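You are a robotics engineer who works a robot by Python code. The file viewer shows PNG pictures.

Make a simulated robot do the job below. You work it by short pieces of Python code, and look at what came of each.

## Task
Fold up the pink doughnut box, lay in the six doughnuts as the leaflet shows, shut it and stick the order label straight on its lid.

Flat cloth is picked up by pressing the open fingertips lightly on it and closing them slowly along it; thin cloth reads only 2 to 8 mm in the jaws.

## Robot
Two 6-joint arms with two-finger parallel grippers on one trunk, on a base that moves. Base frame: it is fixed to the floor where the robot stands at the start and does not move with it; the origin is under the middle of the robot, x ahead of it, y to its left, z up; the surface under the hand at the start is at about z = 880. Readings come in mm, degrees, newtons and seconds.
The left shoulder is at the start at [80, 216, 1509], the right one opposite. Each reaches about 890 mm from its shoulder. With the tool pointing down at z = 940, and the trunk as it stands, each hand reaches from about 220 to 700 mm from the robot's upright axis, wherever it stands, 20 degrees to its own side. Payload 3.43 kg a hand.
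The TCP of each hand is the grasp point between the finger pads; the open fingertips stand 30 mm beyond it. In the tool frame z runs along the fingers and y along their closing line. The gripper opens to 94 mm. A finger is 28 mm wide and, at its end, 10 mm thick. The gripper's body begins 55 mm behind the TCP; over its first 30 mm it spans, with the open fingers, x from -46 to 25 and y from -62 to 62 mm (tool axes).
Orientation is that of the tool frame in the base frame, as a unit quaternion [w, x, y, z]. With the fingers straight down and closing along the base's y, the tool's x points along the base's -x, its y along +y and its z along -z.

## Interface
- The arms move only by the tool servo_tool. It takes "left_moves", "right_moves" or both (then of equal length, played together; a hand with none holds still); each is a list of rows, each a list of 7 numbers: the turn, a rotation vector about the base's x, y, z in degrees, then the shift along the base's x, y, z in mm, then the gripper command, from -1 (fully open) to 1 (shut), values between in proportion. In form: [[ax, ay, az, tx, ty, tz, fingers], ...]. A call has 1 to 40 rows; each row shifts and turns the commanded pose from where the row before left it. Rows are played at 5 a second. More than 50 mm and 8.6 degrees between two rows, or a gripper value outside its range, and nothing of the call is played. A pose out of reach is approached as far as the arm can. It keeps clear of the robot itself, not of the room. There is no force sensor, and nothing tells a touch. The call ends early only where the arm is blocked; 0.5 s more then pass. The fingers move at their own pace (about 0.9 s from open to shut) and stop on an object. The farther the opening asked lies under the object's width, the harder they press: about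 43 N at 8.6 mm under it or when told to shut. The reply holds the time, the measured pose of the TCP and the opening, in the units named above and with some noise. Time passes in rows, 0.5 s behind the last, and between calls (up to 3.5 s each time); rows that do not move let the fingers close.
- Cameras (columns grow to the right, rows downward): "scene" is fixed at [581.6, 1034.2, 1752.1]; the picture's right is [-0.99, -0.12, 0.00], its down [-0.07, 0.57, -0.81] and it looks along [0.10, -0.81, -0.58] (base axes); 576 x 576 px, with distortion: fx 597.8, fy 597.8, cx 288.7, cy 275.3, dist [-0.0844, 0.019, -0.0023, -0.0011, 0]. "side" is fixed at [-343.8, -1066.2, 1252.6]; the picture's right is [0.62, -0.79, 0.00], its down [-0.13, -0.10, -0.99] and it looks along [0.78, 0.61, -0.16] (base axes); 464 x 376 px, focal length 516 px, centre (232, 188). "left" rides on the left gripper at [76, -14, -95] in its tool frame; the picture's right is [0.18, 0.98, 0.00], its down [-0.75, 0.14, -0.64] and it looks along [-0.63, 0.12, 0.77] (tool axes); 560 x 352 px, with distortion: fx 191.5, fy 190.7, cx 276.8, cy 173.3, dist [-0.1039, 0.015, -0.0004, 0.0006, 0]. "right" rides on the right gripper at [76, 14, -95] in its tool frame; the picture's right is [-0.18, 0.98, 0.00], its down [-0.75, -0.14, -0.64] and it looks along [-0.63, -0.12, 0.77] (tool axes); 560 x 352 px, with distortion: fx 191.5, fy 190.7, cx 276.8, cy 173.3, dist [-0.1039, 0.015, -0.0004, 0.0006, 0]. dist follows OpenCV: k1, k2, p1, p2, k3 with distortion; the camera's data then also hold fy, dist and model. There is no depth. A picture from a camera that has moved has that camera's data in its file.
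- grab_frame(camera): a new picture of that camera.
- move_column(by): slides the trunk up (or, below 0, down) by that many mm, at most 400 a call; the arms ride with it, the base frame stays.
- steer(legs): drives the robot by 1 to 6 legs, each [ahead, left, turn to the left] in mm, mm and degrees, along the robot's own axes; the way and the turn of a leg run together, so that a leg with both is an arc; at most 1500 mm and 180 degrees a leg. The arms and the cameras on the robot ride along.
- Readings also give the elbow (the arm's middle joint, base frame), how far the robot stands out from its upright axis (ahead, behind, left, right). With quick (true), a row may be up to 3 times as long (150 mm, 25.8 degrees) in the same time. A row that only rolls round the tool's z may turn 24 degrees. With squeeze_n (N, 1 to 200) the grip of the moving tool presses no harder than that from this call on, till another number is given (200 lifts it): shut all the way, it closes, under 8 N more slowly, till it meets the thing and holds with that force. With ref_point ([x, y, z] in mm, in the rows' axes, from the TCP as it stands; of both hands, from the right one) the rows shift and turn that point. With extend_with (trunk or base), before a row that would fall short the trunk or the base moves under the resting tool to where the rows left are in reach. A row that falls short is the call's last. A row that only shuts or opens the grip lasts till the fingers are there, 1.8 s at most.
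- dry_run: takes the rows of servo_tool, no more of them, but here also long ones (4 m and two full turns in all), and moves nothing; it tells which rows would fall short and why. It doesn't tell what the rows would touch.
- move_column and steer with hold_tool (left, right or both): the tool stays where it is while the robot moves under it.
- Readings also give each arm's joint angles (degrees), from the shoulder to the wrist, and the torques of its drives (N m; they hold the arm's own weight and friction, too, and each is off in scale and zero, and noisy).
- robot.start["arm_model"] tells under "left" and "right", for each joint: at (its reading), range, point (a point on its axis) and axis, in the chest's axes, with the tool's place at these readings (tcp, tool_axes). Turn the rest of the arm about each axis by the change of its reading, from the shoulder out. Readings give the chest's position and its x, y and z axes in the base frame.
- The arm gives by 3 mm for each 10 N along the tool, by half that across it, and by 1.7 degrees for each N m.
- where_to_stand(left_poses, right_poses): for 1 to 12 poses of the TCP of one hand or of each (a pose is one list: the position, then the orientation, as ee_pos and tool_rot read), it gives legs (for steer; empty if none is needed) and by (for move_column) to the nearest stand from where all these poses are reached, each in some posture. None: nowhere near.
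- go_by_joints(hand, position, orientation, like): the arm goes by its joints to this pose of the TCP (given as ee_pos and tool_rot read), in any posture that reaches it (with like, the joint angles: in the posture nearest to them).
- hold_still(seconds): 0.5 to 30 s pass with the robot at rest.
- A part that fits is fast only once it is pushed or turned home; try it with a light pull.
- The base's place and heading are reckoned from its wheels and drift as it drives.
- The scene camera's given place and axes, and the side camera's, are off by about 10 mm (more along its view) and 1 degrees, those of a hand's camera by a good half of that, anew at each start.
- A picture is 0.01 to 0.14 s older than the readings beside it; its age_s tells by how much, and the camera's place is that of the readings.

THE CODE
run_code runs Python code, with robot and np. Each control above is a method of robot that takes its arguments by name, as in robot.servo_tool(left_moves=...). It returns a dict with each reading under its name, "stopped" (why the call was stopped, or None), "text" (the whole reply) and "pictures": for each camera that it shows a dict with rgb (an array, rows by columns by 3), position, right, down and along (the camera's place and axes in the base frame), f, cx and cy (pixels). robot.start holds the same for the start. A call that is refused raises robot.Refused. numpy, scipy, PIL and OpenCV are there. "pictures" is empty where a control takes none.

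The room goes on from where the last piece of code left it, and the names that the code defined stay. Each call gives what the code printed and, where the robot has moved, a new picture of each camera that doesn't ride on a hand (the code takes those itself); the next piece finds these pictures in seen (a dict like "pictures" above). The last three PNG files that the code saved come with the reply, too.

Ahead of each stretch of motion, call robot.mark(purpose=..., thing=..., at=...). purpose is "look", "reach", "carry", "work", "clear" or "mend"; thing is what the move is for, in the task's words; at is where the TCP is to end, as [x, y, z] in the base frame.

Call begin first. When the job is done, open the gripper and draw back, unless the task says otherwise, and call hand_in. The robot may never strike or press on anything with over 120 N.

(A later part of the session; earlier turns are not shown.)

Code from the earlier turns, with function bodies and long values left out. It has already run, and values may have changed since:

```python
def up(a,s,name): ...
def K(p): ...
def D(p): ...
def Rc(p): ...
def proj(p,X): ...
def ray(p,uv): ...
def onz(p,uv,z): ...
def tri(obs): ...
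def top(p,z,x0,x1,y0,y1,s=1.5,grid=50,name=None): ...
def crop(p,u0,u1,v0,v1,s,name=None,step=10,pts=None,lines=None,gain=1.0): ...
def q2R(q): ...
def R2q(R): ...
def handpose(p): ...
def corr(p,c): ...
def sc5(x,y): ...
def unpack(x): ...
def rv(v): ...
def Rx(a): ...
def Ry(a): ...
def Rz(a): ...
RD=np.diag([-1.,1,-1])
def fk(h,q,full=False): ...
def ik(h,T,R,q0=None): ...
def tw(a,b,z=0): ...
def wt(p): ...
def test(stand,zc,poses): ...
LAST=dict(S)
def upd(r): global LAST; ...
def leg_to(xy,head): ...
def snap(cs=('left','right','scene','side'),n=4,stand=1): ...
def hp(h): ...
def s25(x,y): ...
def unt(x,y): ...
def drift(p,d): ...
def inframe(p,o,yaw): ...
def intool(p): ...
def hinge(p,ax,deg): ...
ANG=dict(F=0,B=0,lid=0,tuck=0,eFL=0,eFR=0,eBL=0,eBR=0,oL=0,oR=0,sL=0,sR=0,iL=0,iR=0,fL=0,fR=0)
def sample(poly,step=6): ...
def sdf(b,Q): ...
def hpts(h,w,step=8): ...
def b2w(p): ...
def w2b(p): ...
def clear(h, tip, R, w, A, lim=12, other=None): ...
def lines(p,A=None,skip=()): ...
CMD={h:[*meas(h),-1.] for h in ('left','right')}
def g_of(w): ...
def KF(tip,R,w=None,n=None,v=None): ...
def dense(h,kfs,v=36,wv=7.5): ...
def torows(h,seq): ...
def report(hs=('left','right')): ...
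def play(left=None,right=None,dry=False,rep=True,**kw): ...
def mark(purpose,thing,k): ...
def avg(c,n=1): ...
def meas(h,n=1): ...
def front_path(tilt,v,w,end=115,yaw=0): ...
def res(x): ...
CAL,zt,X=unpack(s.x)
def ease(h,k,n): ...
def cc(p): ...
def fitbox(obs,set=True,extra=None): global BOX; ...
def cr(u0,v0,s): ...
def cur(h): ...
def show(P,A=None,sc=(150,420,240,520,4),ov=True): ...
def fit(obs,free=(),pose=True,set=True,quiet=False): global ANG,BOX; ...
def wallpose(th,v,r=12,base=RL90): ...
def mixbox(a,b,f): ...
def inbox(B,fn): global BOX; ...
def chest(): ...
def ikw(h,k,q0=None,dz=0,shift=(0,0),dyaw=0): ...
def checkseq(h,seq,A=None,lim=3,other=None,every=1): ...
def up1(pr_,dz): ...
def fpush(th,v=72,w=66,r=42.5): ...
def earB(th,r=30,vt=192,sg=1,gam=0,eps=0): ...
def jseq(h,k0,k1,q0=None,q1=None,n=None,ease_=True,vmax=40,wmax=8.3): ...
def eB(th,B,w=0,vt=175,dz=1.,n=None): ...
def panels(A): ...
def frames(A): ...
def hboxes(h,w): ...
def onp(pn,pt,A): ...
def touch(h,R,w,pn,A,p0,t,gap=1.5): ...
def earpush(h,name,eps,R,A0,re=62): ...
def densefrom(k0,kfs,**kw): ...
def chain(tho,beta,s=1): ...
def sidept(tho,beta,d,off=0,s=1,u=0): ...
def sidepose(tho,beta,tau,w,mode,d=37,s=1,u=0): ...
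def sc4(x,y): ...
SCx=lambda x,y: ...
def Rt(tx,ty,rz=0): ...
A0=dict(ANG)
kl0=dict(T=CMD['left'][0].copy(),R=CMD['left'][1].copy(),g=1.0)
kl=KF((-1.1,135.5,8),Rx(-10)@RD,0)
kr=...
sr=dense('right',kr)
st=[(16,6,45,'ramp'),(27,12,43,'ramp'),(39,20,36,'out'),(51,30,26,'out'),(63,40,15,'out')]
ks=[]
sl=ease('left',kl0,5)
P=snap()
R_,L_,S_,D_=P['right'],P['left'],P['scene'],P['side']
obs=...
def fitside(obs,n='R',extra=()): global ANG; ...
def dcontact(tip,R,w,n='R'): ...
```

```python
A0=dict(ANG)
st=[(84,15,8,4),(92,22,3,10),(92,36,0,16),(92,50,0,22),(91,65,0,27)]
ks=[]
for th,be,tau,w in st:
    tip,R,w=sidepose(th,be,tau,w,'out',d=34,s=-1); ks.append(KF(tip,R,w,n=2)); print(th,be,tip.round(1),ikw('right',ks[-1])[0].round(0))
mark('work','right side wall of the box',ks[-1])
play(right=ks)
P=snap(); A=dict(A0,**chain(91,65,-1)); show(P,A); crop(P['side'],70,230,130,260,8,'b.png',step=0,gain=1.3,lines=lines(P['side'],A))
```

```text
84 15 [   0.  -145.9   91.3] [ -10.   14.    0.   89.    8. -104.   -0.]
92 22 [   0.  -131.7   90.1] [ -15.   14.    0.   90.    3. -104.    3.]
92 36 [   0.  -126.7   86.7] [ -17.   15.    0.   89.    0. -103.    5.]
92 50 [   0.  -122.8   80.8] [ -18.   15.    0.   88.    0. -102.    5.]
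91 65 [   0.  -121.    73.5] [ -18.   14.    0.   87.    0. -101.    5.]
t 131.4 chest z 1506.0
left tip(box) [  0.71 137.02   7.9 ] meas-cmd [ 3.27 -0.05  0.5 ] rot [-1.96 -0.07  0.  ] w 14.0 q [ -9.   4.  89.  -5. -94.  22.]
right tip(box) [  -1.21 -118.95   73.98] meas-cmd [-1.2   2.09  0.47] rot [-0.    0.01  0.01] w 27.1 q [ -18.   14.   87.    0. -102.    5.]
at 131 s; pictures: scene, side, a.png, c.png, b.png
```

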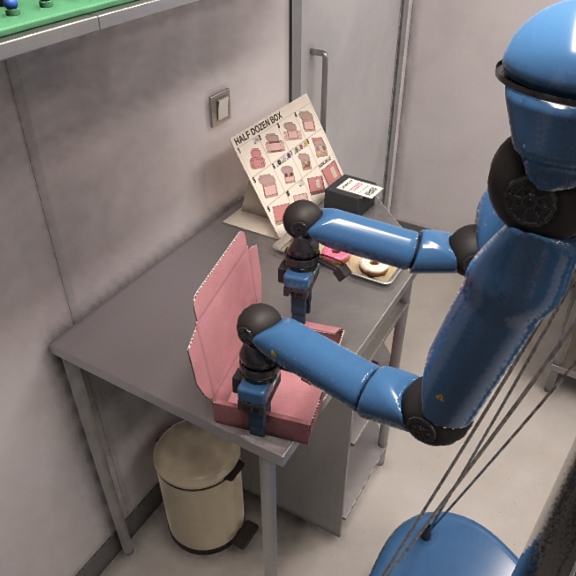

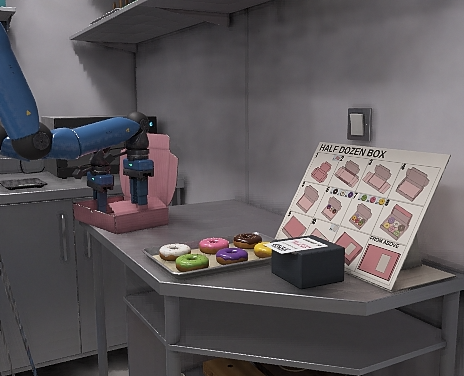

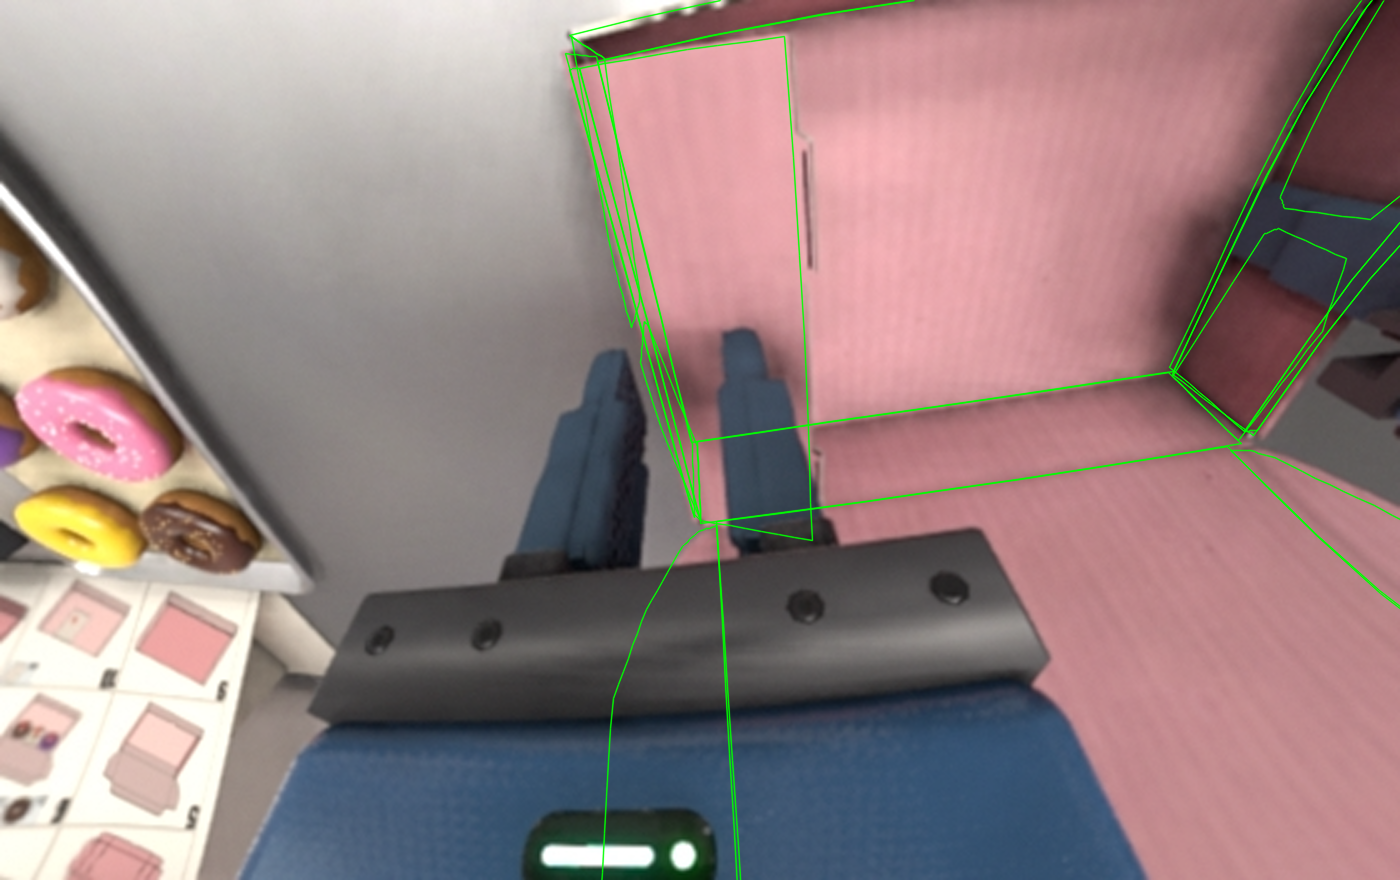

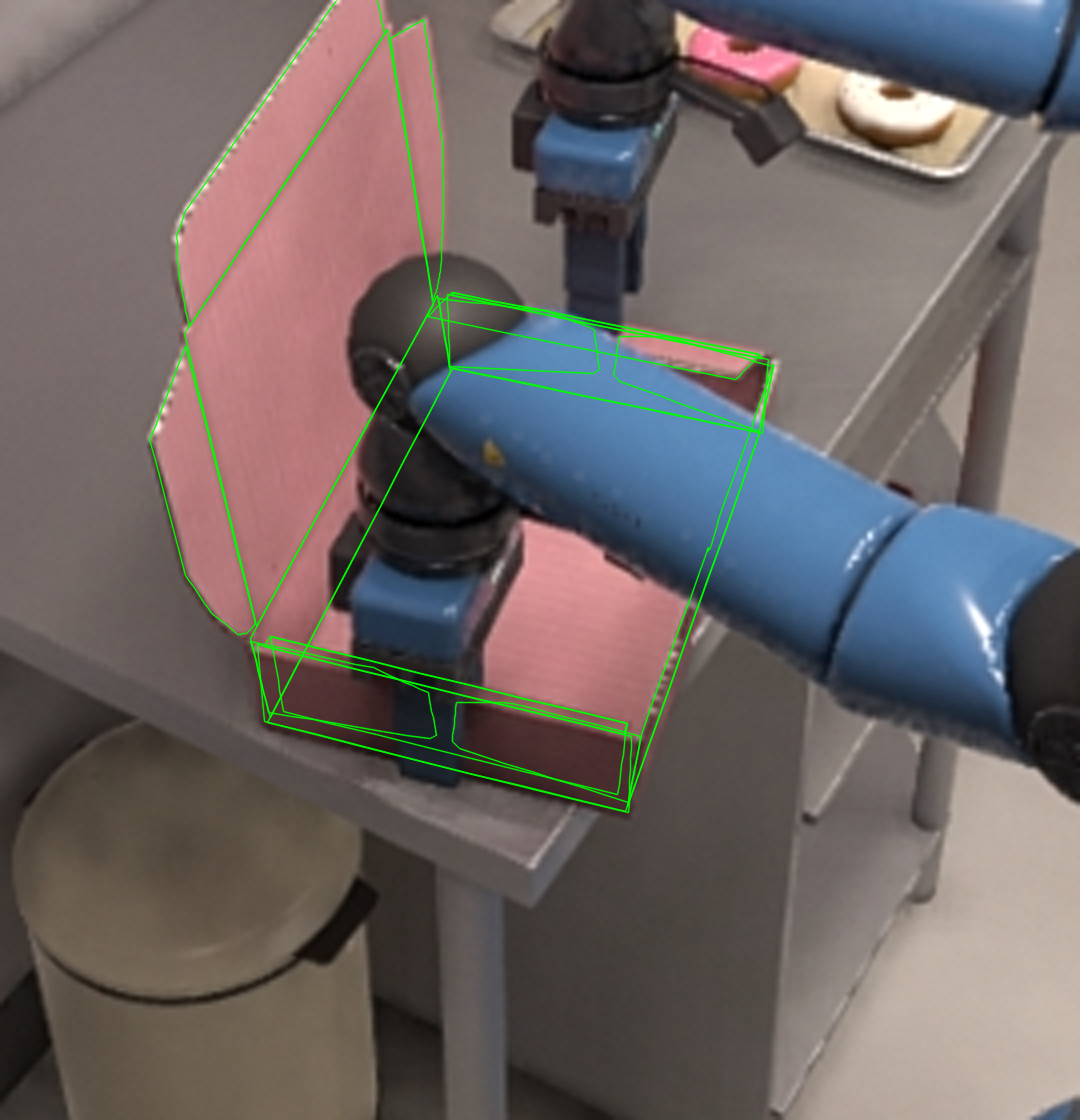

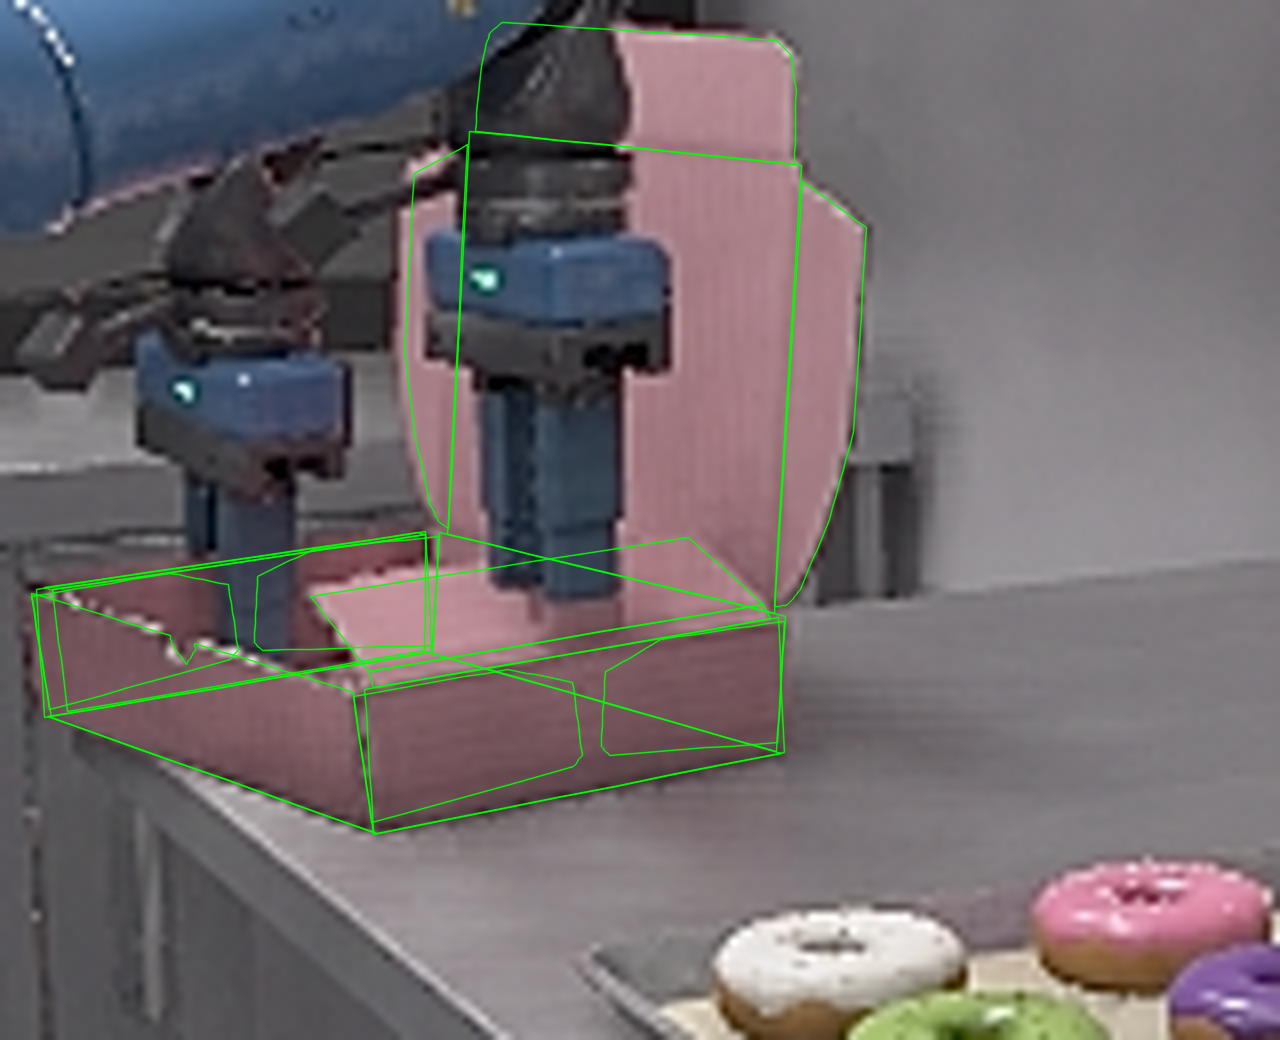

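```python
ks=[]
for th,be,w,mode,d in [(87.5,80,31,'out',34.5),(86.5,94,34.5,'out',34.5),(86.5,116,33,'in',24.5),(87.5,142,28,'in',25)]:
    tip,R,w=sidepose(th,be,0,w,mode,d=d,s=-1); tip=tip+[1,-2,-1]; ks.append(KF(tip,R,w,n=2)); print(th,be,tip.round(1),'outer finger face',tip[1]+2-w/2)
play(right=ks)
P=snap(); A=dict(A0,**chain(87.5,142,-1)); show(P,A); crop(P['side'],70,230,130,260,8,'b.png',step=0,gain=1.3,lines=lines(P['side'],A))
```

```text
87.5 80 [   1.  -125.    65.9] outer finger face -138.49732541707561
86.5 94 [   1.  -126.    57.7] outer finger face -141.2494917043765
86.5 116 [   1.  -126.2   48.1] outer finger face -140.73474803095715
87.5 142 [   1.  -127.9   36.7] outer finger face -139.887303181825
t 133.5 chest z 1507.0
left tip(box) [  0.32 136.91   7.9 ] meas-cmd [ 2.88 -0.15  0.51] rot [-1.98 -0.08  0.07] w 14.0 q [ -9.   4.  89.  -5. -94.  22.]
right tip(box) [  -0.35 -125.78   38.51] meas-cmd [-1.41  2.04  1.82] rot [ 0.12 -0.11  0.17] w 28.6 q [-17.  14.  81.   0. -95.   4.]
at 134 s; pictures: scene, side, a.png, c.png, b.png
```

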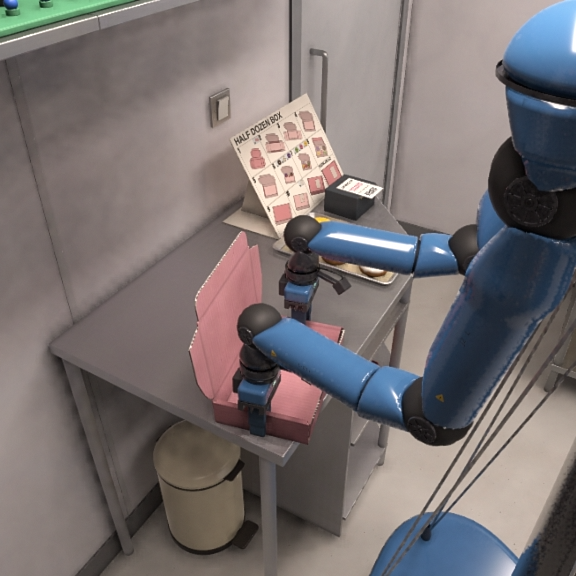

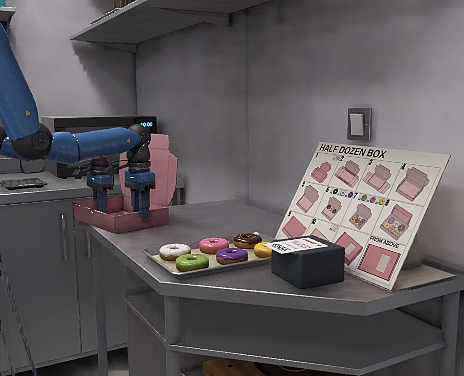

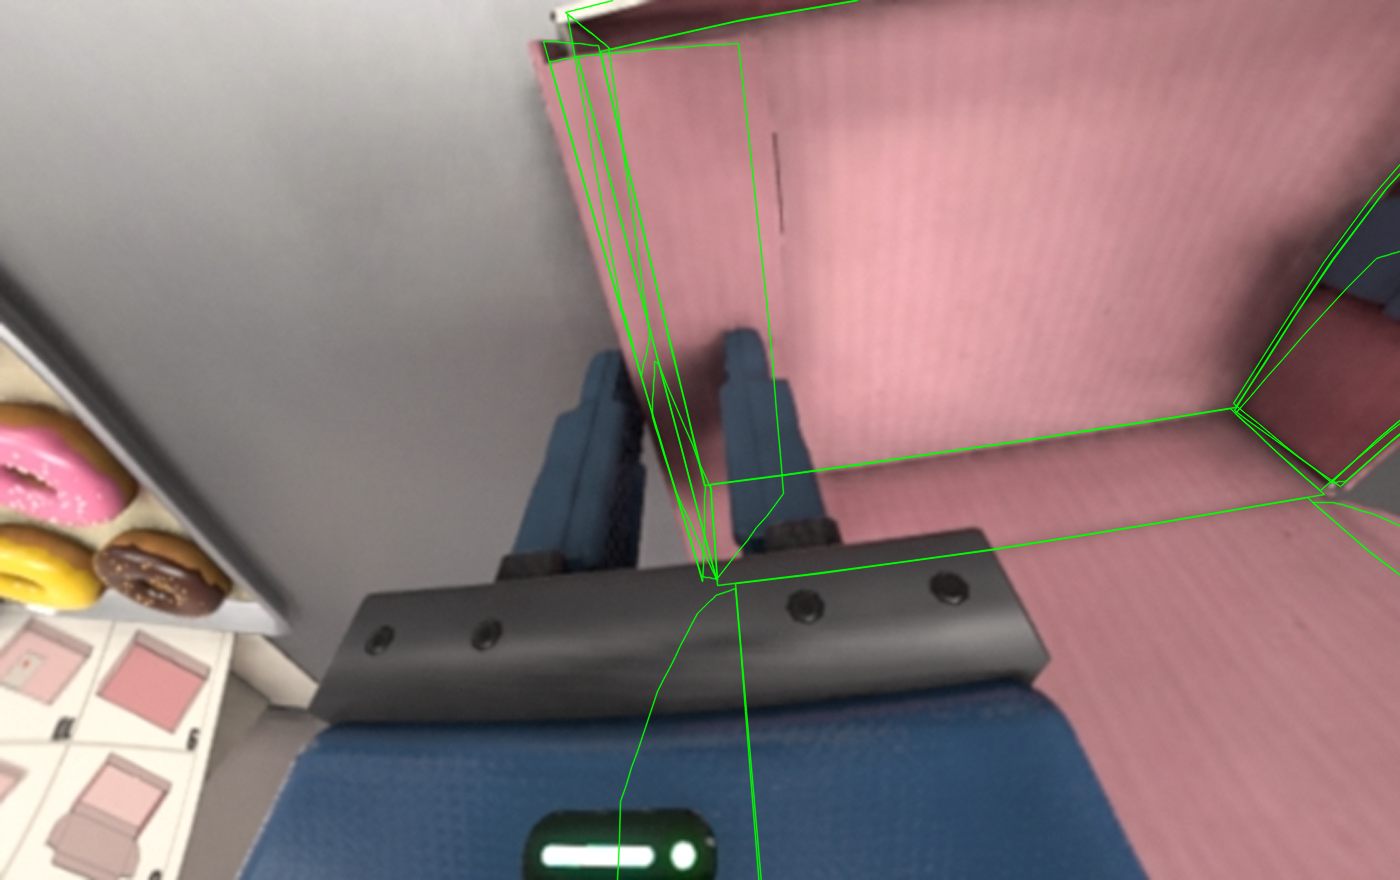

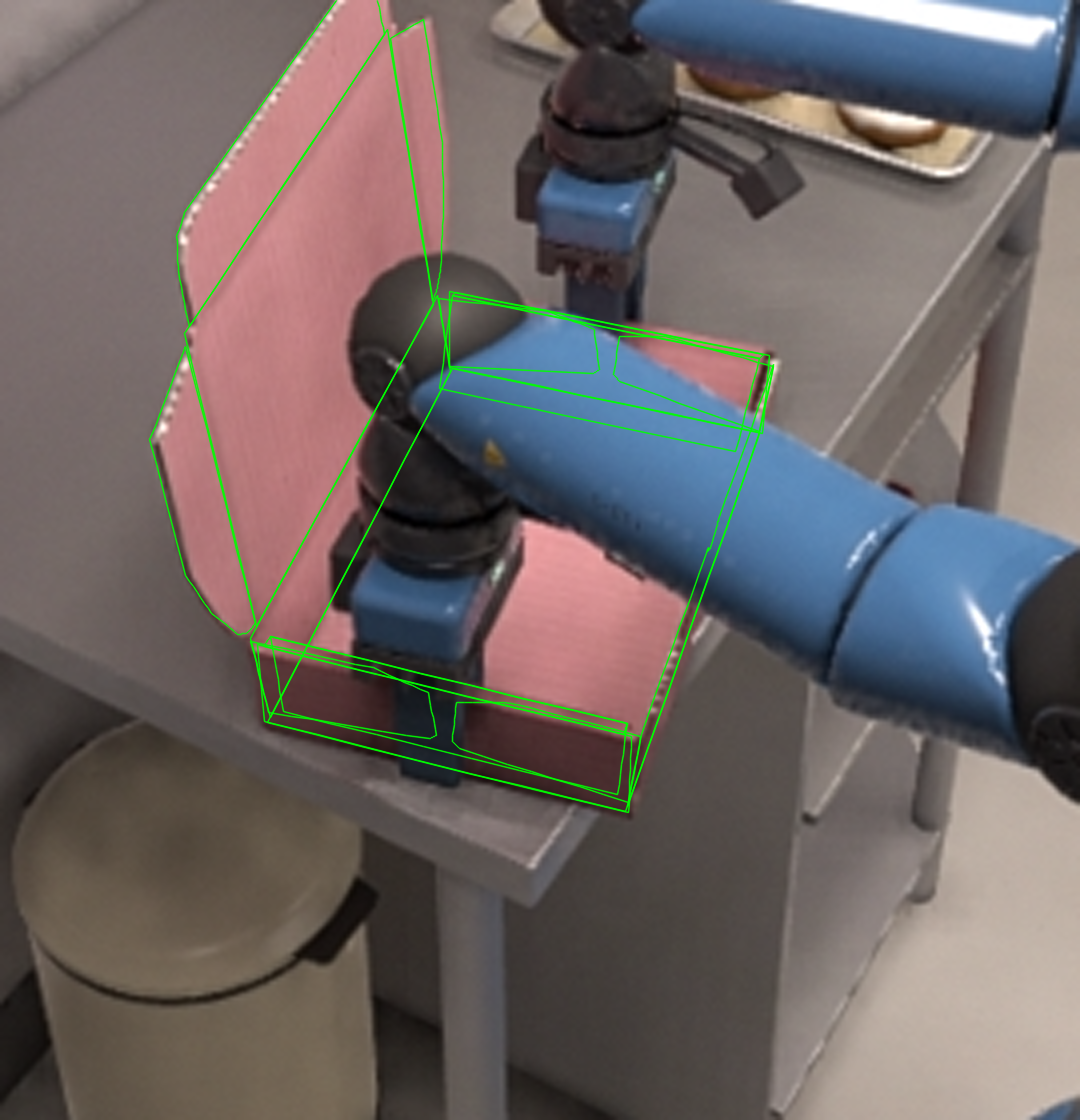

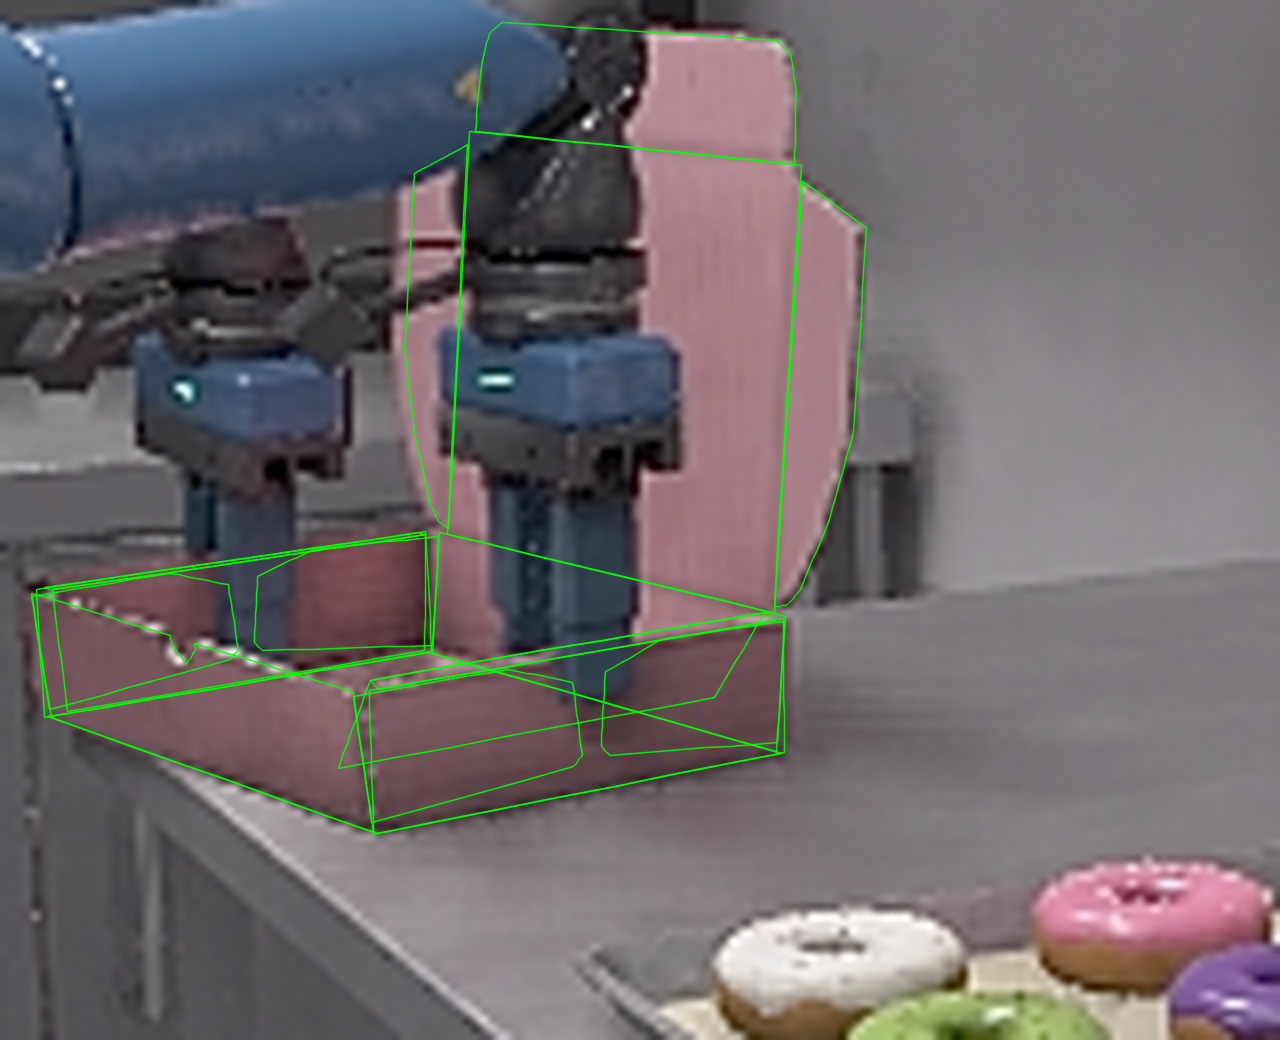

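```python
k1=KF((1,-130,28),RD,30,n=1); k2=KF((1,-130,6.5),Rx(-2)@RD,30,n=3)
k3=KF((1,-137,7.5),Rx(-6)@RD,8,n=4); k4=KF((1,-139,7.5),Rx(-7)@RD,0,n=2)
mark('work','right side wall of the box',k4)
play(right=[k1,k2])
if abs(w2b(np.array(LAST['right_ee_pos']))[2]-36.5)<4: play(right=[k3,k4])
P=snap(); A=dict(A0,**chain(90,180,-1),eBR=90,eFR=90); show(P,A,ov=False)
```

```text
t 134.7 chest z 1505.8
left tip(box) [  0.33 136.82   7.88] meas-cmd [ 2.89 -0.22  0.49] rot [-2.01 -0.08  0.05] w 14.0 q [-10.   4.  89.  -5. -94.  22.]
right tip(box) [   0.59 -126.51    9.86] meas-cmd [-0.49  3.48  3.36] rot [ 0.02 -0.15  0.12] w 30.1 q [-18.  15.  75.  -2. -90.   5.]
t 136.3 chest z 1505.2
left tip(box) [ -0.28 136.58   9.12] meas-cmd [ 2.33 -0.43  1.73] rot [-2.08  0.03  0.04] w 14.0 q [-10.   4.  89.  -4. -94.  22.]
right tip(box) [   1.06 -132.34   10.02] meas-cmd [-0.07  5.64  2.63] rot [ 1.95 -0.22  0.17] w 13.5 q [-19.  15.  75.  -5. -90.   6.]
at 136 s; pictures: scene, side, a.png, b.png, c.png
```

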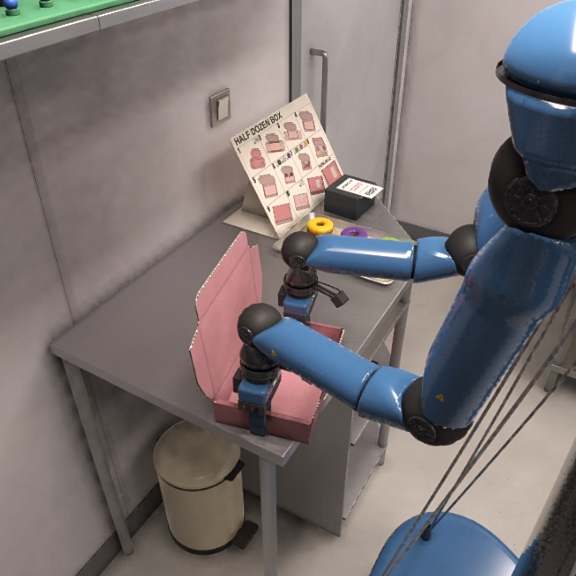

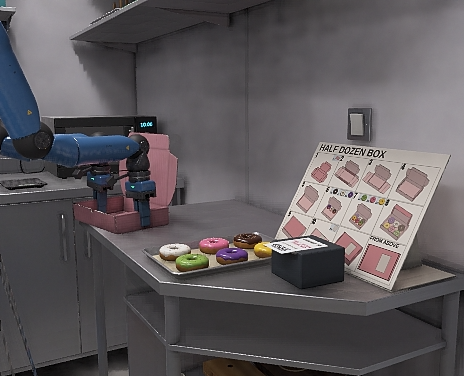

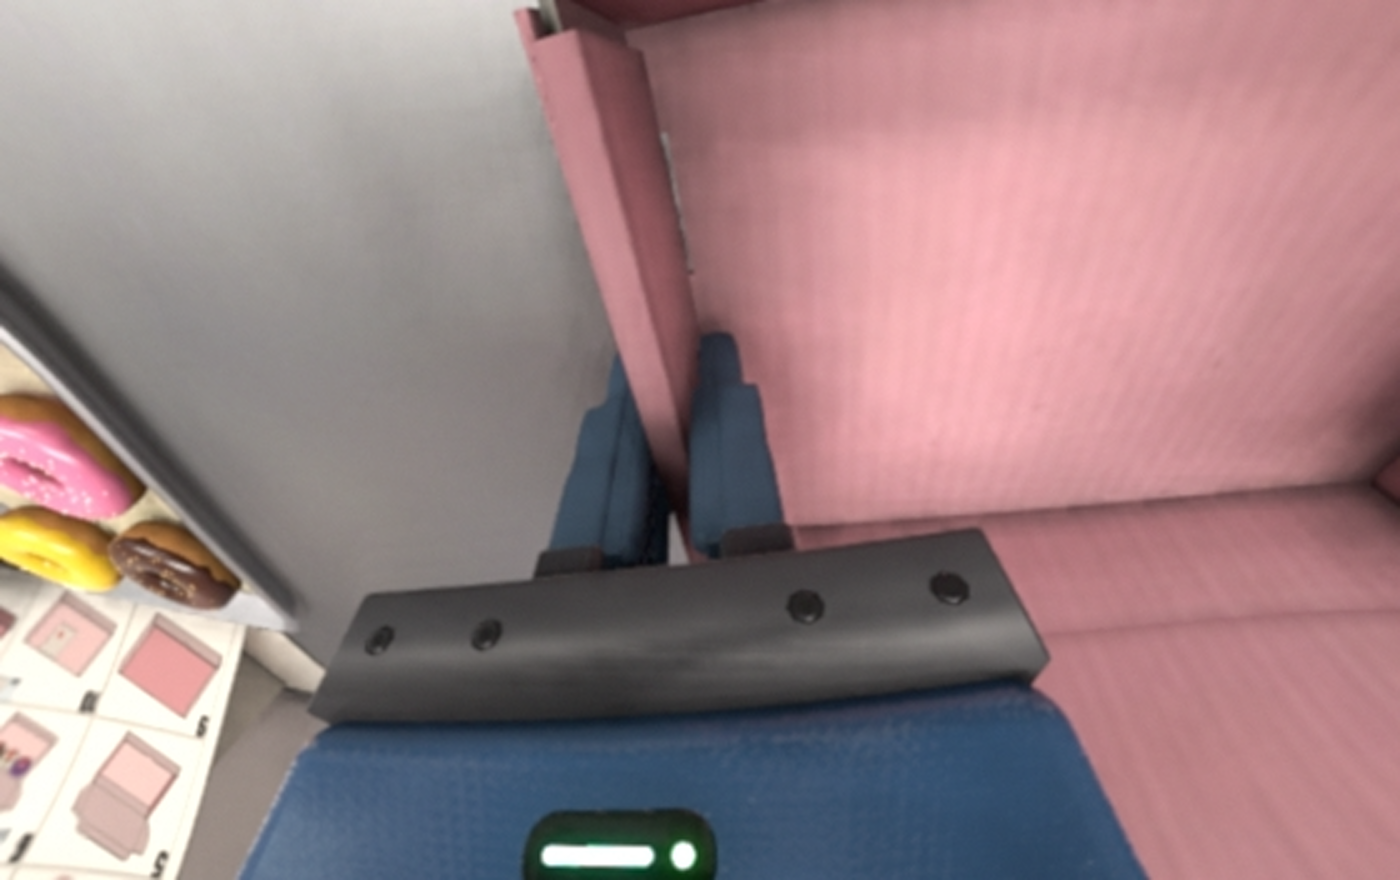

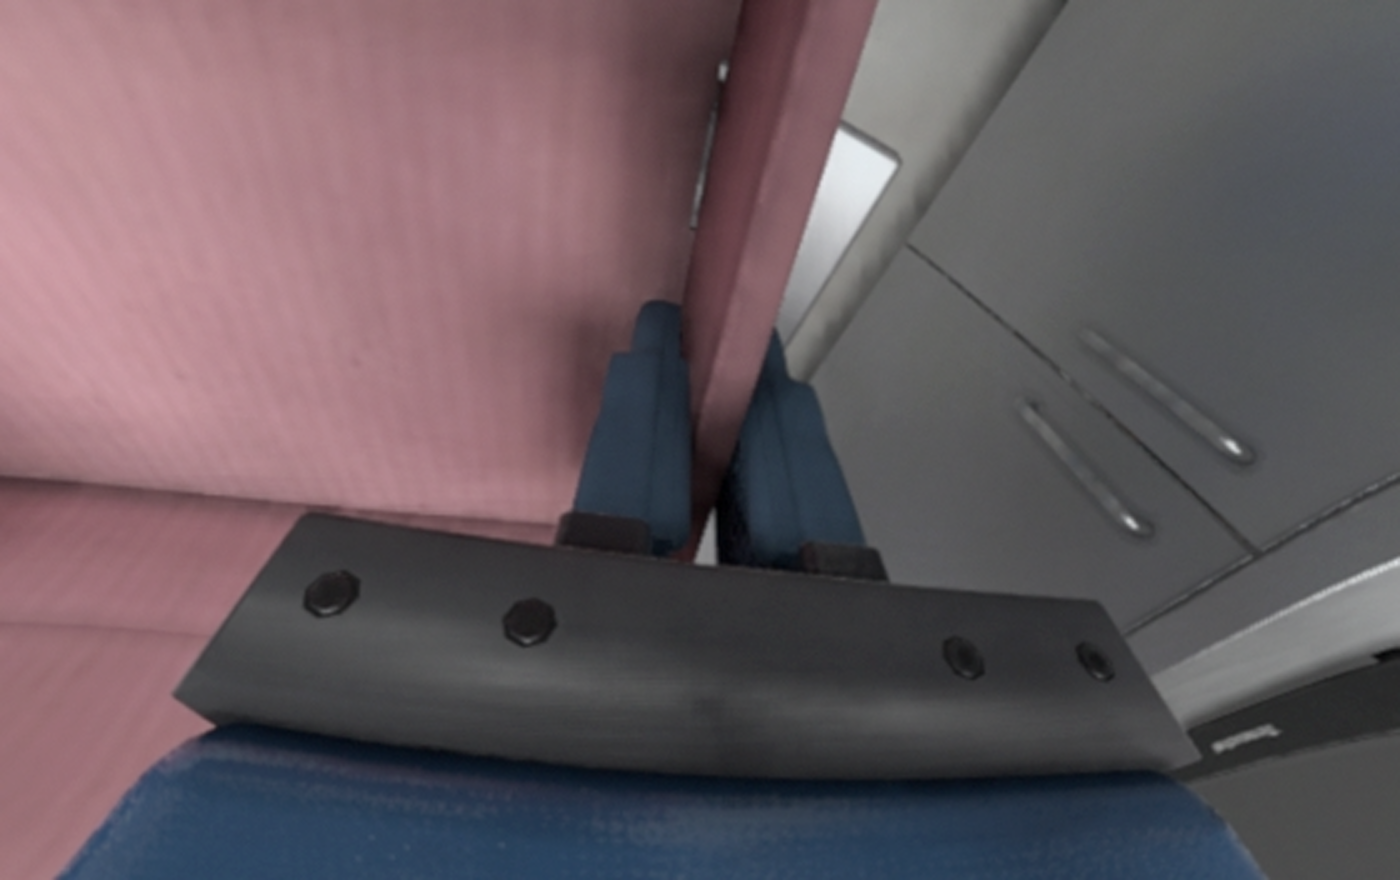

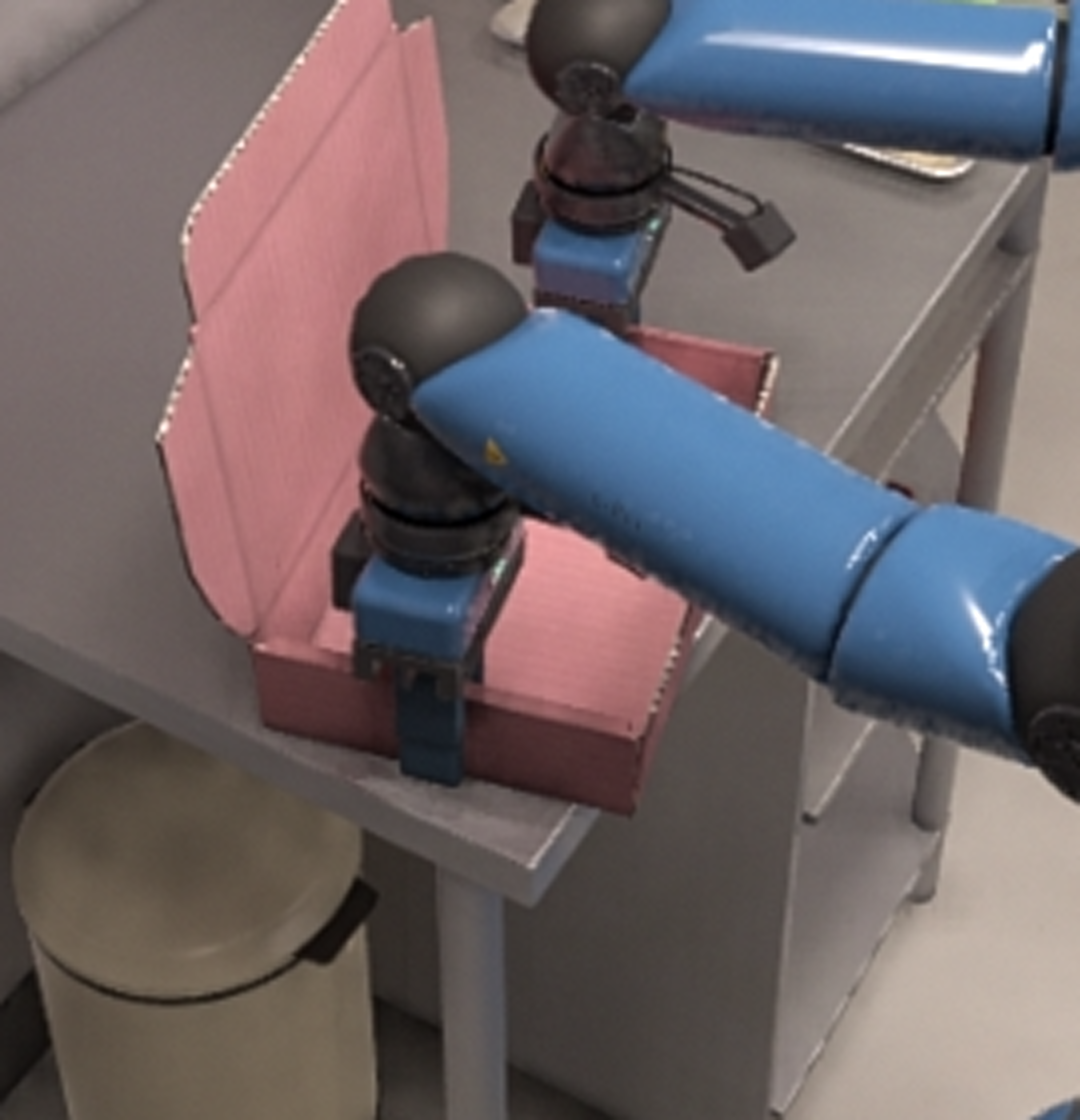

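```python
ANG.update(chain(90,180,-1),eBR=90,eFR=90,B=85,F=85)
P136=P
S0=robot.start['pictures']['scene']; D0=P['side']
print(CAL)
crop(S0,265,425,165,295,9,'a.png',step=10,gain=1.1)
crop(D0,135,355,225,300,7,'b.png',step=10,gain=1.2)
crop(P['right'],0,140,140,352,6,'c.png',step=10,gain=1.0)
```

```text
{'scene': array([ 2.93,  1.5 , -8.73,  0.35, -0.18,  0.42]), 'side': array([ 8.16,  4.4 ,  0.87,  0.  ,  0.24, -0.77]), 'left': array([-2.82,  0.96, 16.69, -0.19, -0.34,  0.33]), 'right': array([ 2.37, -3.42, -1.84, -0.2 , -0.26, -0.1 ])}
at 136 s; pictures: a.png, b.png, c.png
```

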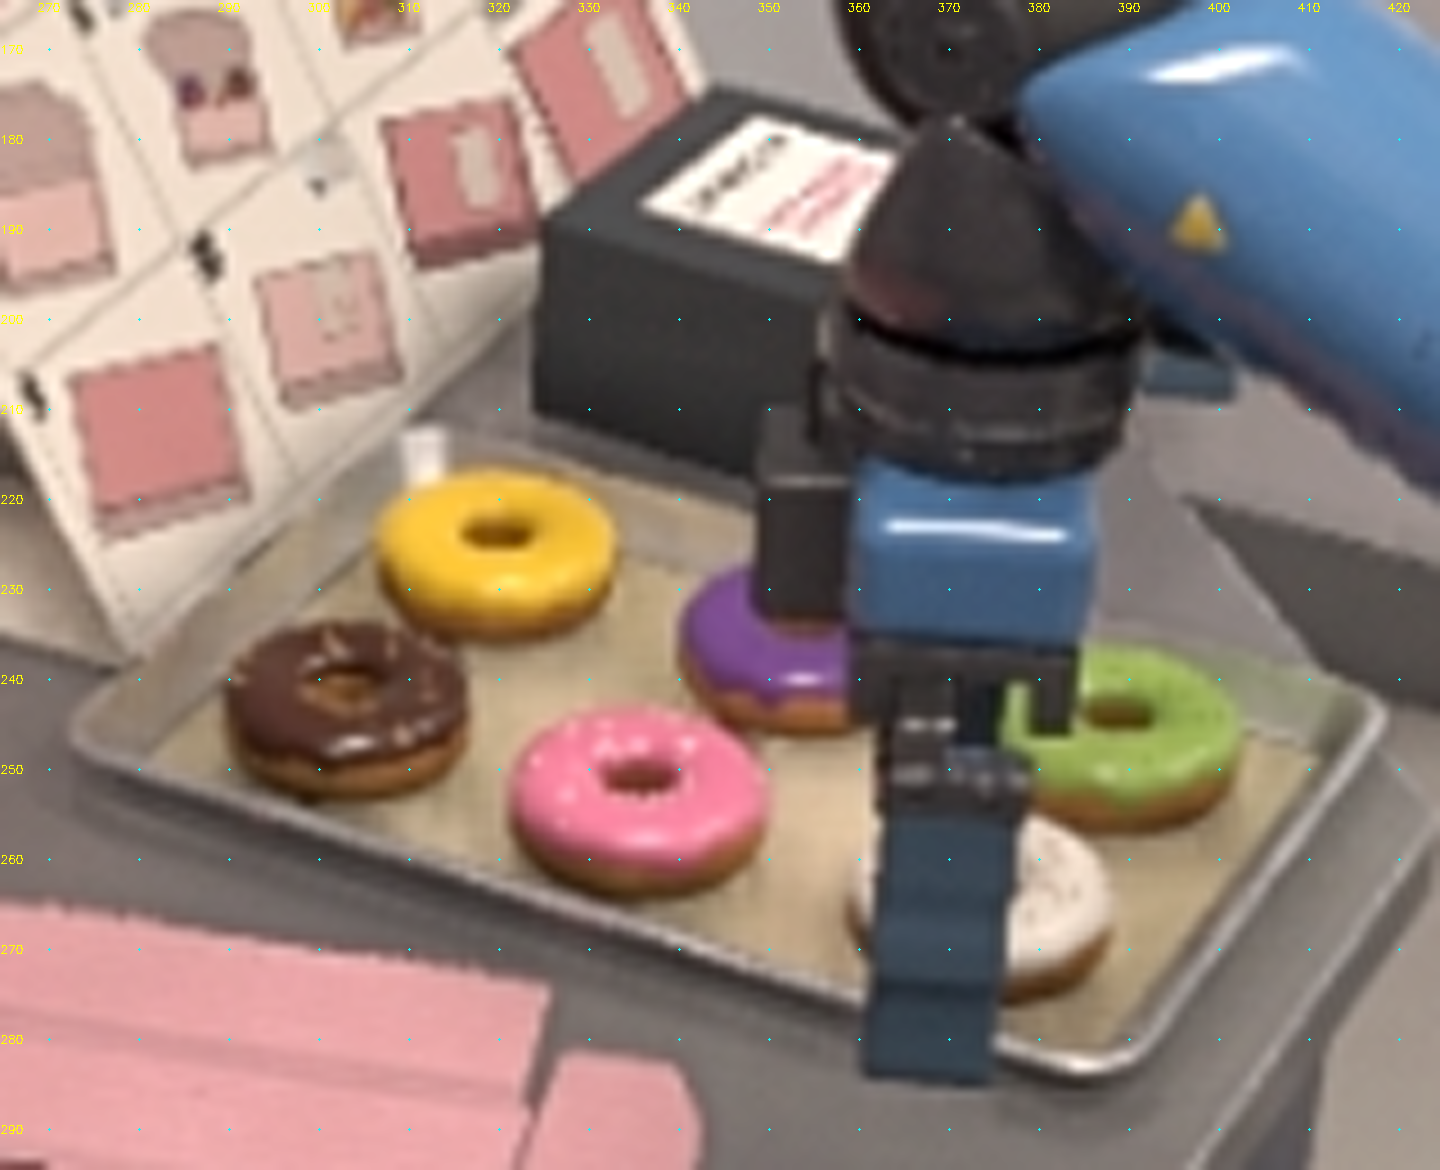

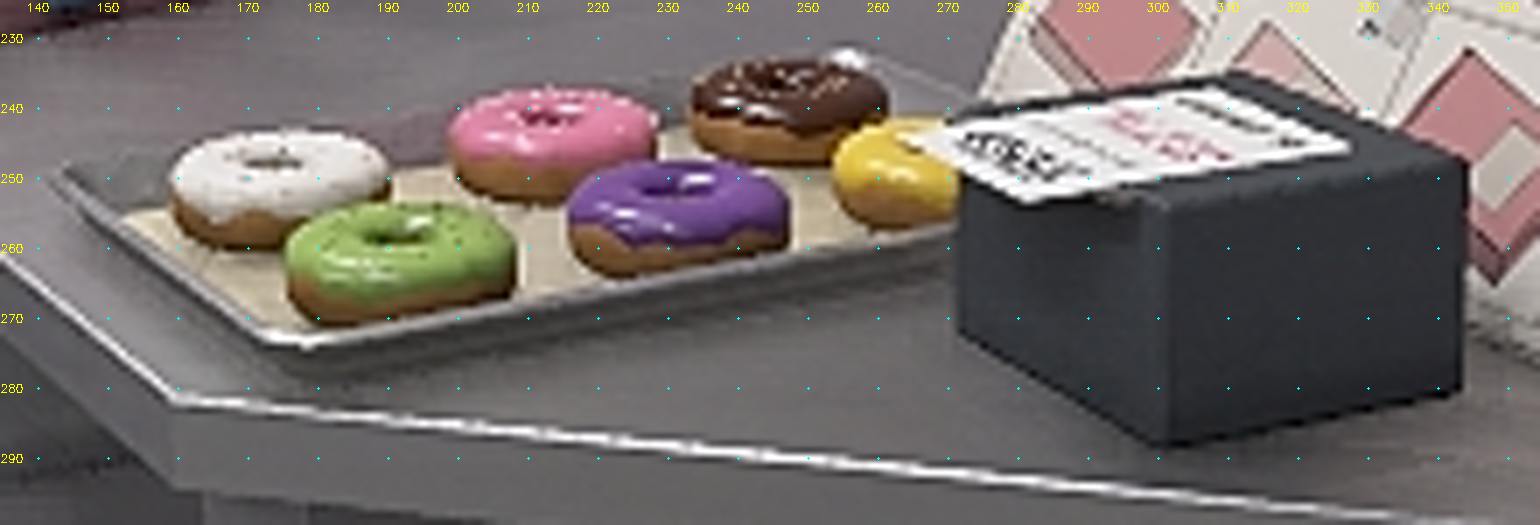

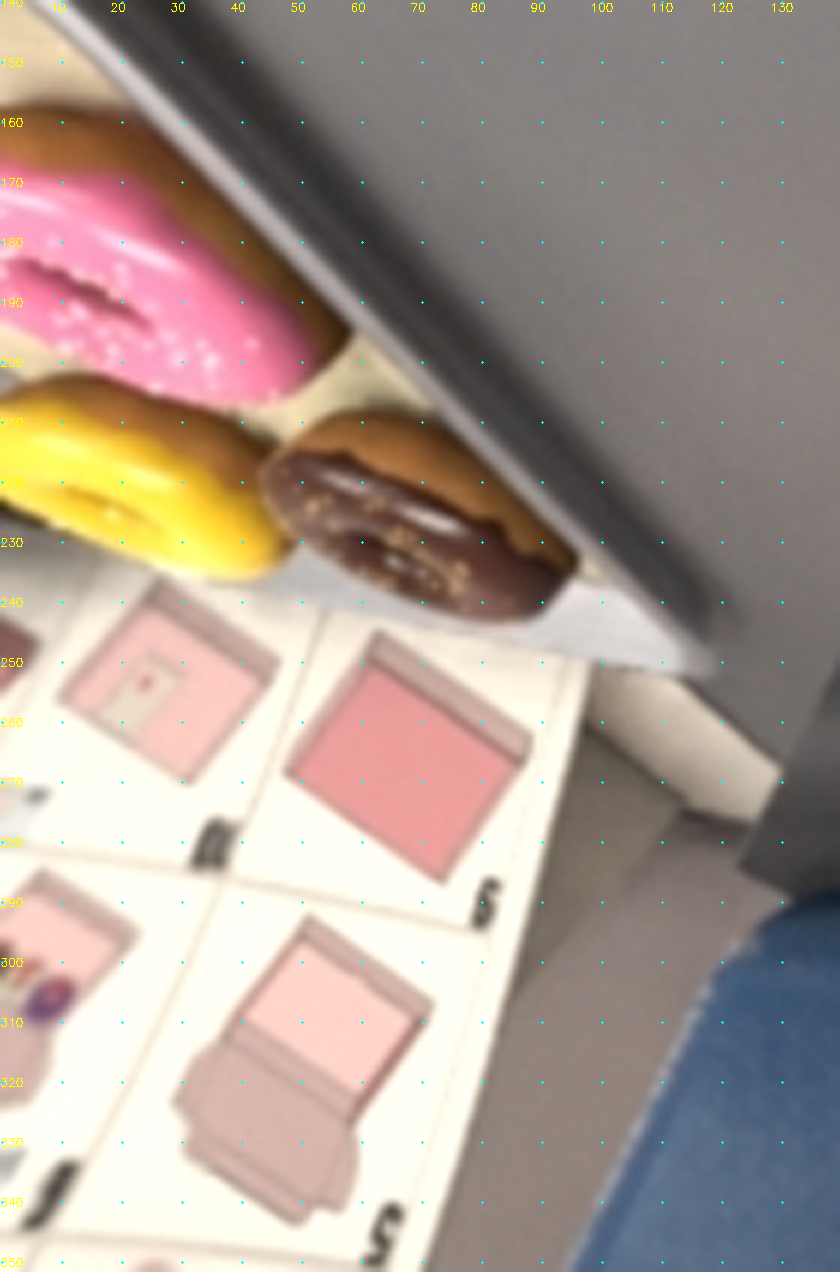

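```python
S0=dict(S0); S0['cam']='scene'
cs,cd=cc(S0),cc(D0)
DS={'yellow':((319.7,223.6),(269.3,245.5)),'choc':((312.7,240.3),(246.8,236.6)),'pink':((335.5,250.3),(213.3,240.8)),'green':((388.7,243.5),(191.5,257.6)),'purple':((354,234),(231.3,250.6)),'white':((373.8,262.5),(173.8,247.4))}
def tri2(obs):
    M=np.zeros((3,3)); b=np.zeros(3)
    for p,uv in obs:
        d=ray(p,uv); d=d/np.linalg.norm(d); Q=np.eye(3)-np.outer(d,d); M+=Q; b+=Q@p['position']
    X=np.linalg.solve(M,b); return X,[ (proj(p,X)-uv).round(1) for p,uv in obs]
DON={}
for n,(a,b) in DS.items():
    X,res=tri2([(cs,a),(cd,b)]); DON[n]=X; print(n,X.round(1),wt(X).round(1),res)
for n,(a,b) in {'tray FL':((384,283),(143,248.5)),'tray FR':((418,244),(177,273.5)),'tray BL':((272.5,246.5),(256,232.5)),'printer top BL':((324.5,189),(310.5,234.5)),'printer top BR':((343.5,174.5),(344,248)),'label BL':((336,187),(308.5,237)),'label BR':((349,177.3),(327.5,245.5))}.items():
    X,res=tri2([(cs,a),(cd,b)]); print(n,wt(X).round(1),res)
for n,w in (('pink',(198.5,228.3)),('green',(175.3,208.3)),('purple',(215.7,247.3)),('white',(158.7,190.3)),('choc',(233,261.3))):
    r1,r2=ray(cd,(w[0],DS[n][1][1]+4)),ray(cd,(w[1],DS[n][1][1]+4)); print(n,np.linalg.norm(DON[n]-cd['position'])*np.linalg.norm(r1/np.linalg.norm(r1)-r2/np.linalg.norm(r2)))
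crop(P['scene'],300,420,160,240,11,'a.png',step=10,gain=1.0)
```

```text
yellow [ 665.9 -387.9  905.1] [ 297.2 -710.2   24.1] [array([0.1, 0.1]), array([ 0.1, -0.1])]
choc [ 680.4 -304.5  907.2] [ 278.4 -627.7   26.2] [array([-1. , -1.7]), array([-1.3,  1.5])]
pink [ 613.5 -254.7  907.7] [ 197.6 -607.5   26.7] [array([0.2, 0.2]), array([ 0.2, -0.2])]
green [ 476.2 -307.2  907.8] [  91.1 -708.8   26.8] [array([0.1, 0.1]), array([ 0.2, -0.1])]
purple [ 570.  -345.2  907. ] [ 192.2 -707.8   26. ] [array([-0.2, -0.3]), array([-0.3,  0.3])]
white [ 514.4 -214.1  906.8] [  90.4 -608.2   25.8] [array([0.1, 0.1]), array([ 0.1, -0.1])]
tray FL [  35.5 -548.6   18.2] [array([0.7, 0.8]), array([ 0.9, -0.7])]
tray FR [  29.7 -765.6   15.8] [array([-0.4, -0.5]), array([-0.6,  0.5])]
tray BL [ 355.8 -554.6   15.3] [array([0.2, 0.4]), array([ 0.3, -0.3])]
printer top BL [ 339.  -818.1   70.7] [array([0.2, 0.5]), array([ 0.4, -0.6])]
printer top BR [ 334.6 -936.1   68.5] [array([0.2, 0.4]), array([ 0.4, -0.5])]
label BL [ 314.4 -842.5   73.4] [array([0.1, 0.3]), array([ 0.3, -0.4])]
label BR [ 307.3 -916.8   73.7] [array([0.3, 0.6]), array([ 0.5, -0.8])]
pink 74.48291562986707
green 73.4709453393395
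purple 73.58385107745941
white 75.42637031700708
choc 71.92959555691644
at 136 s; pictures: a.png
```

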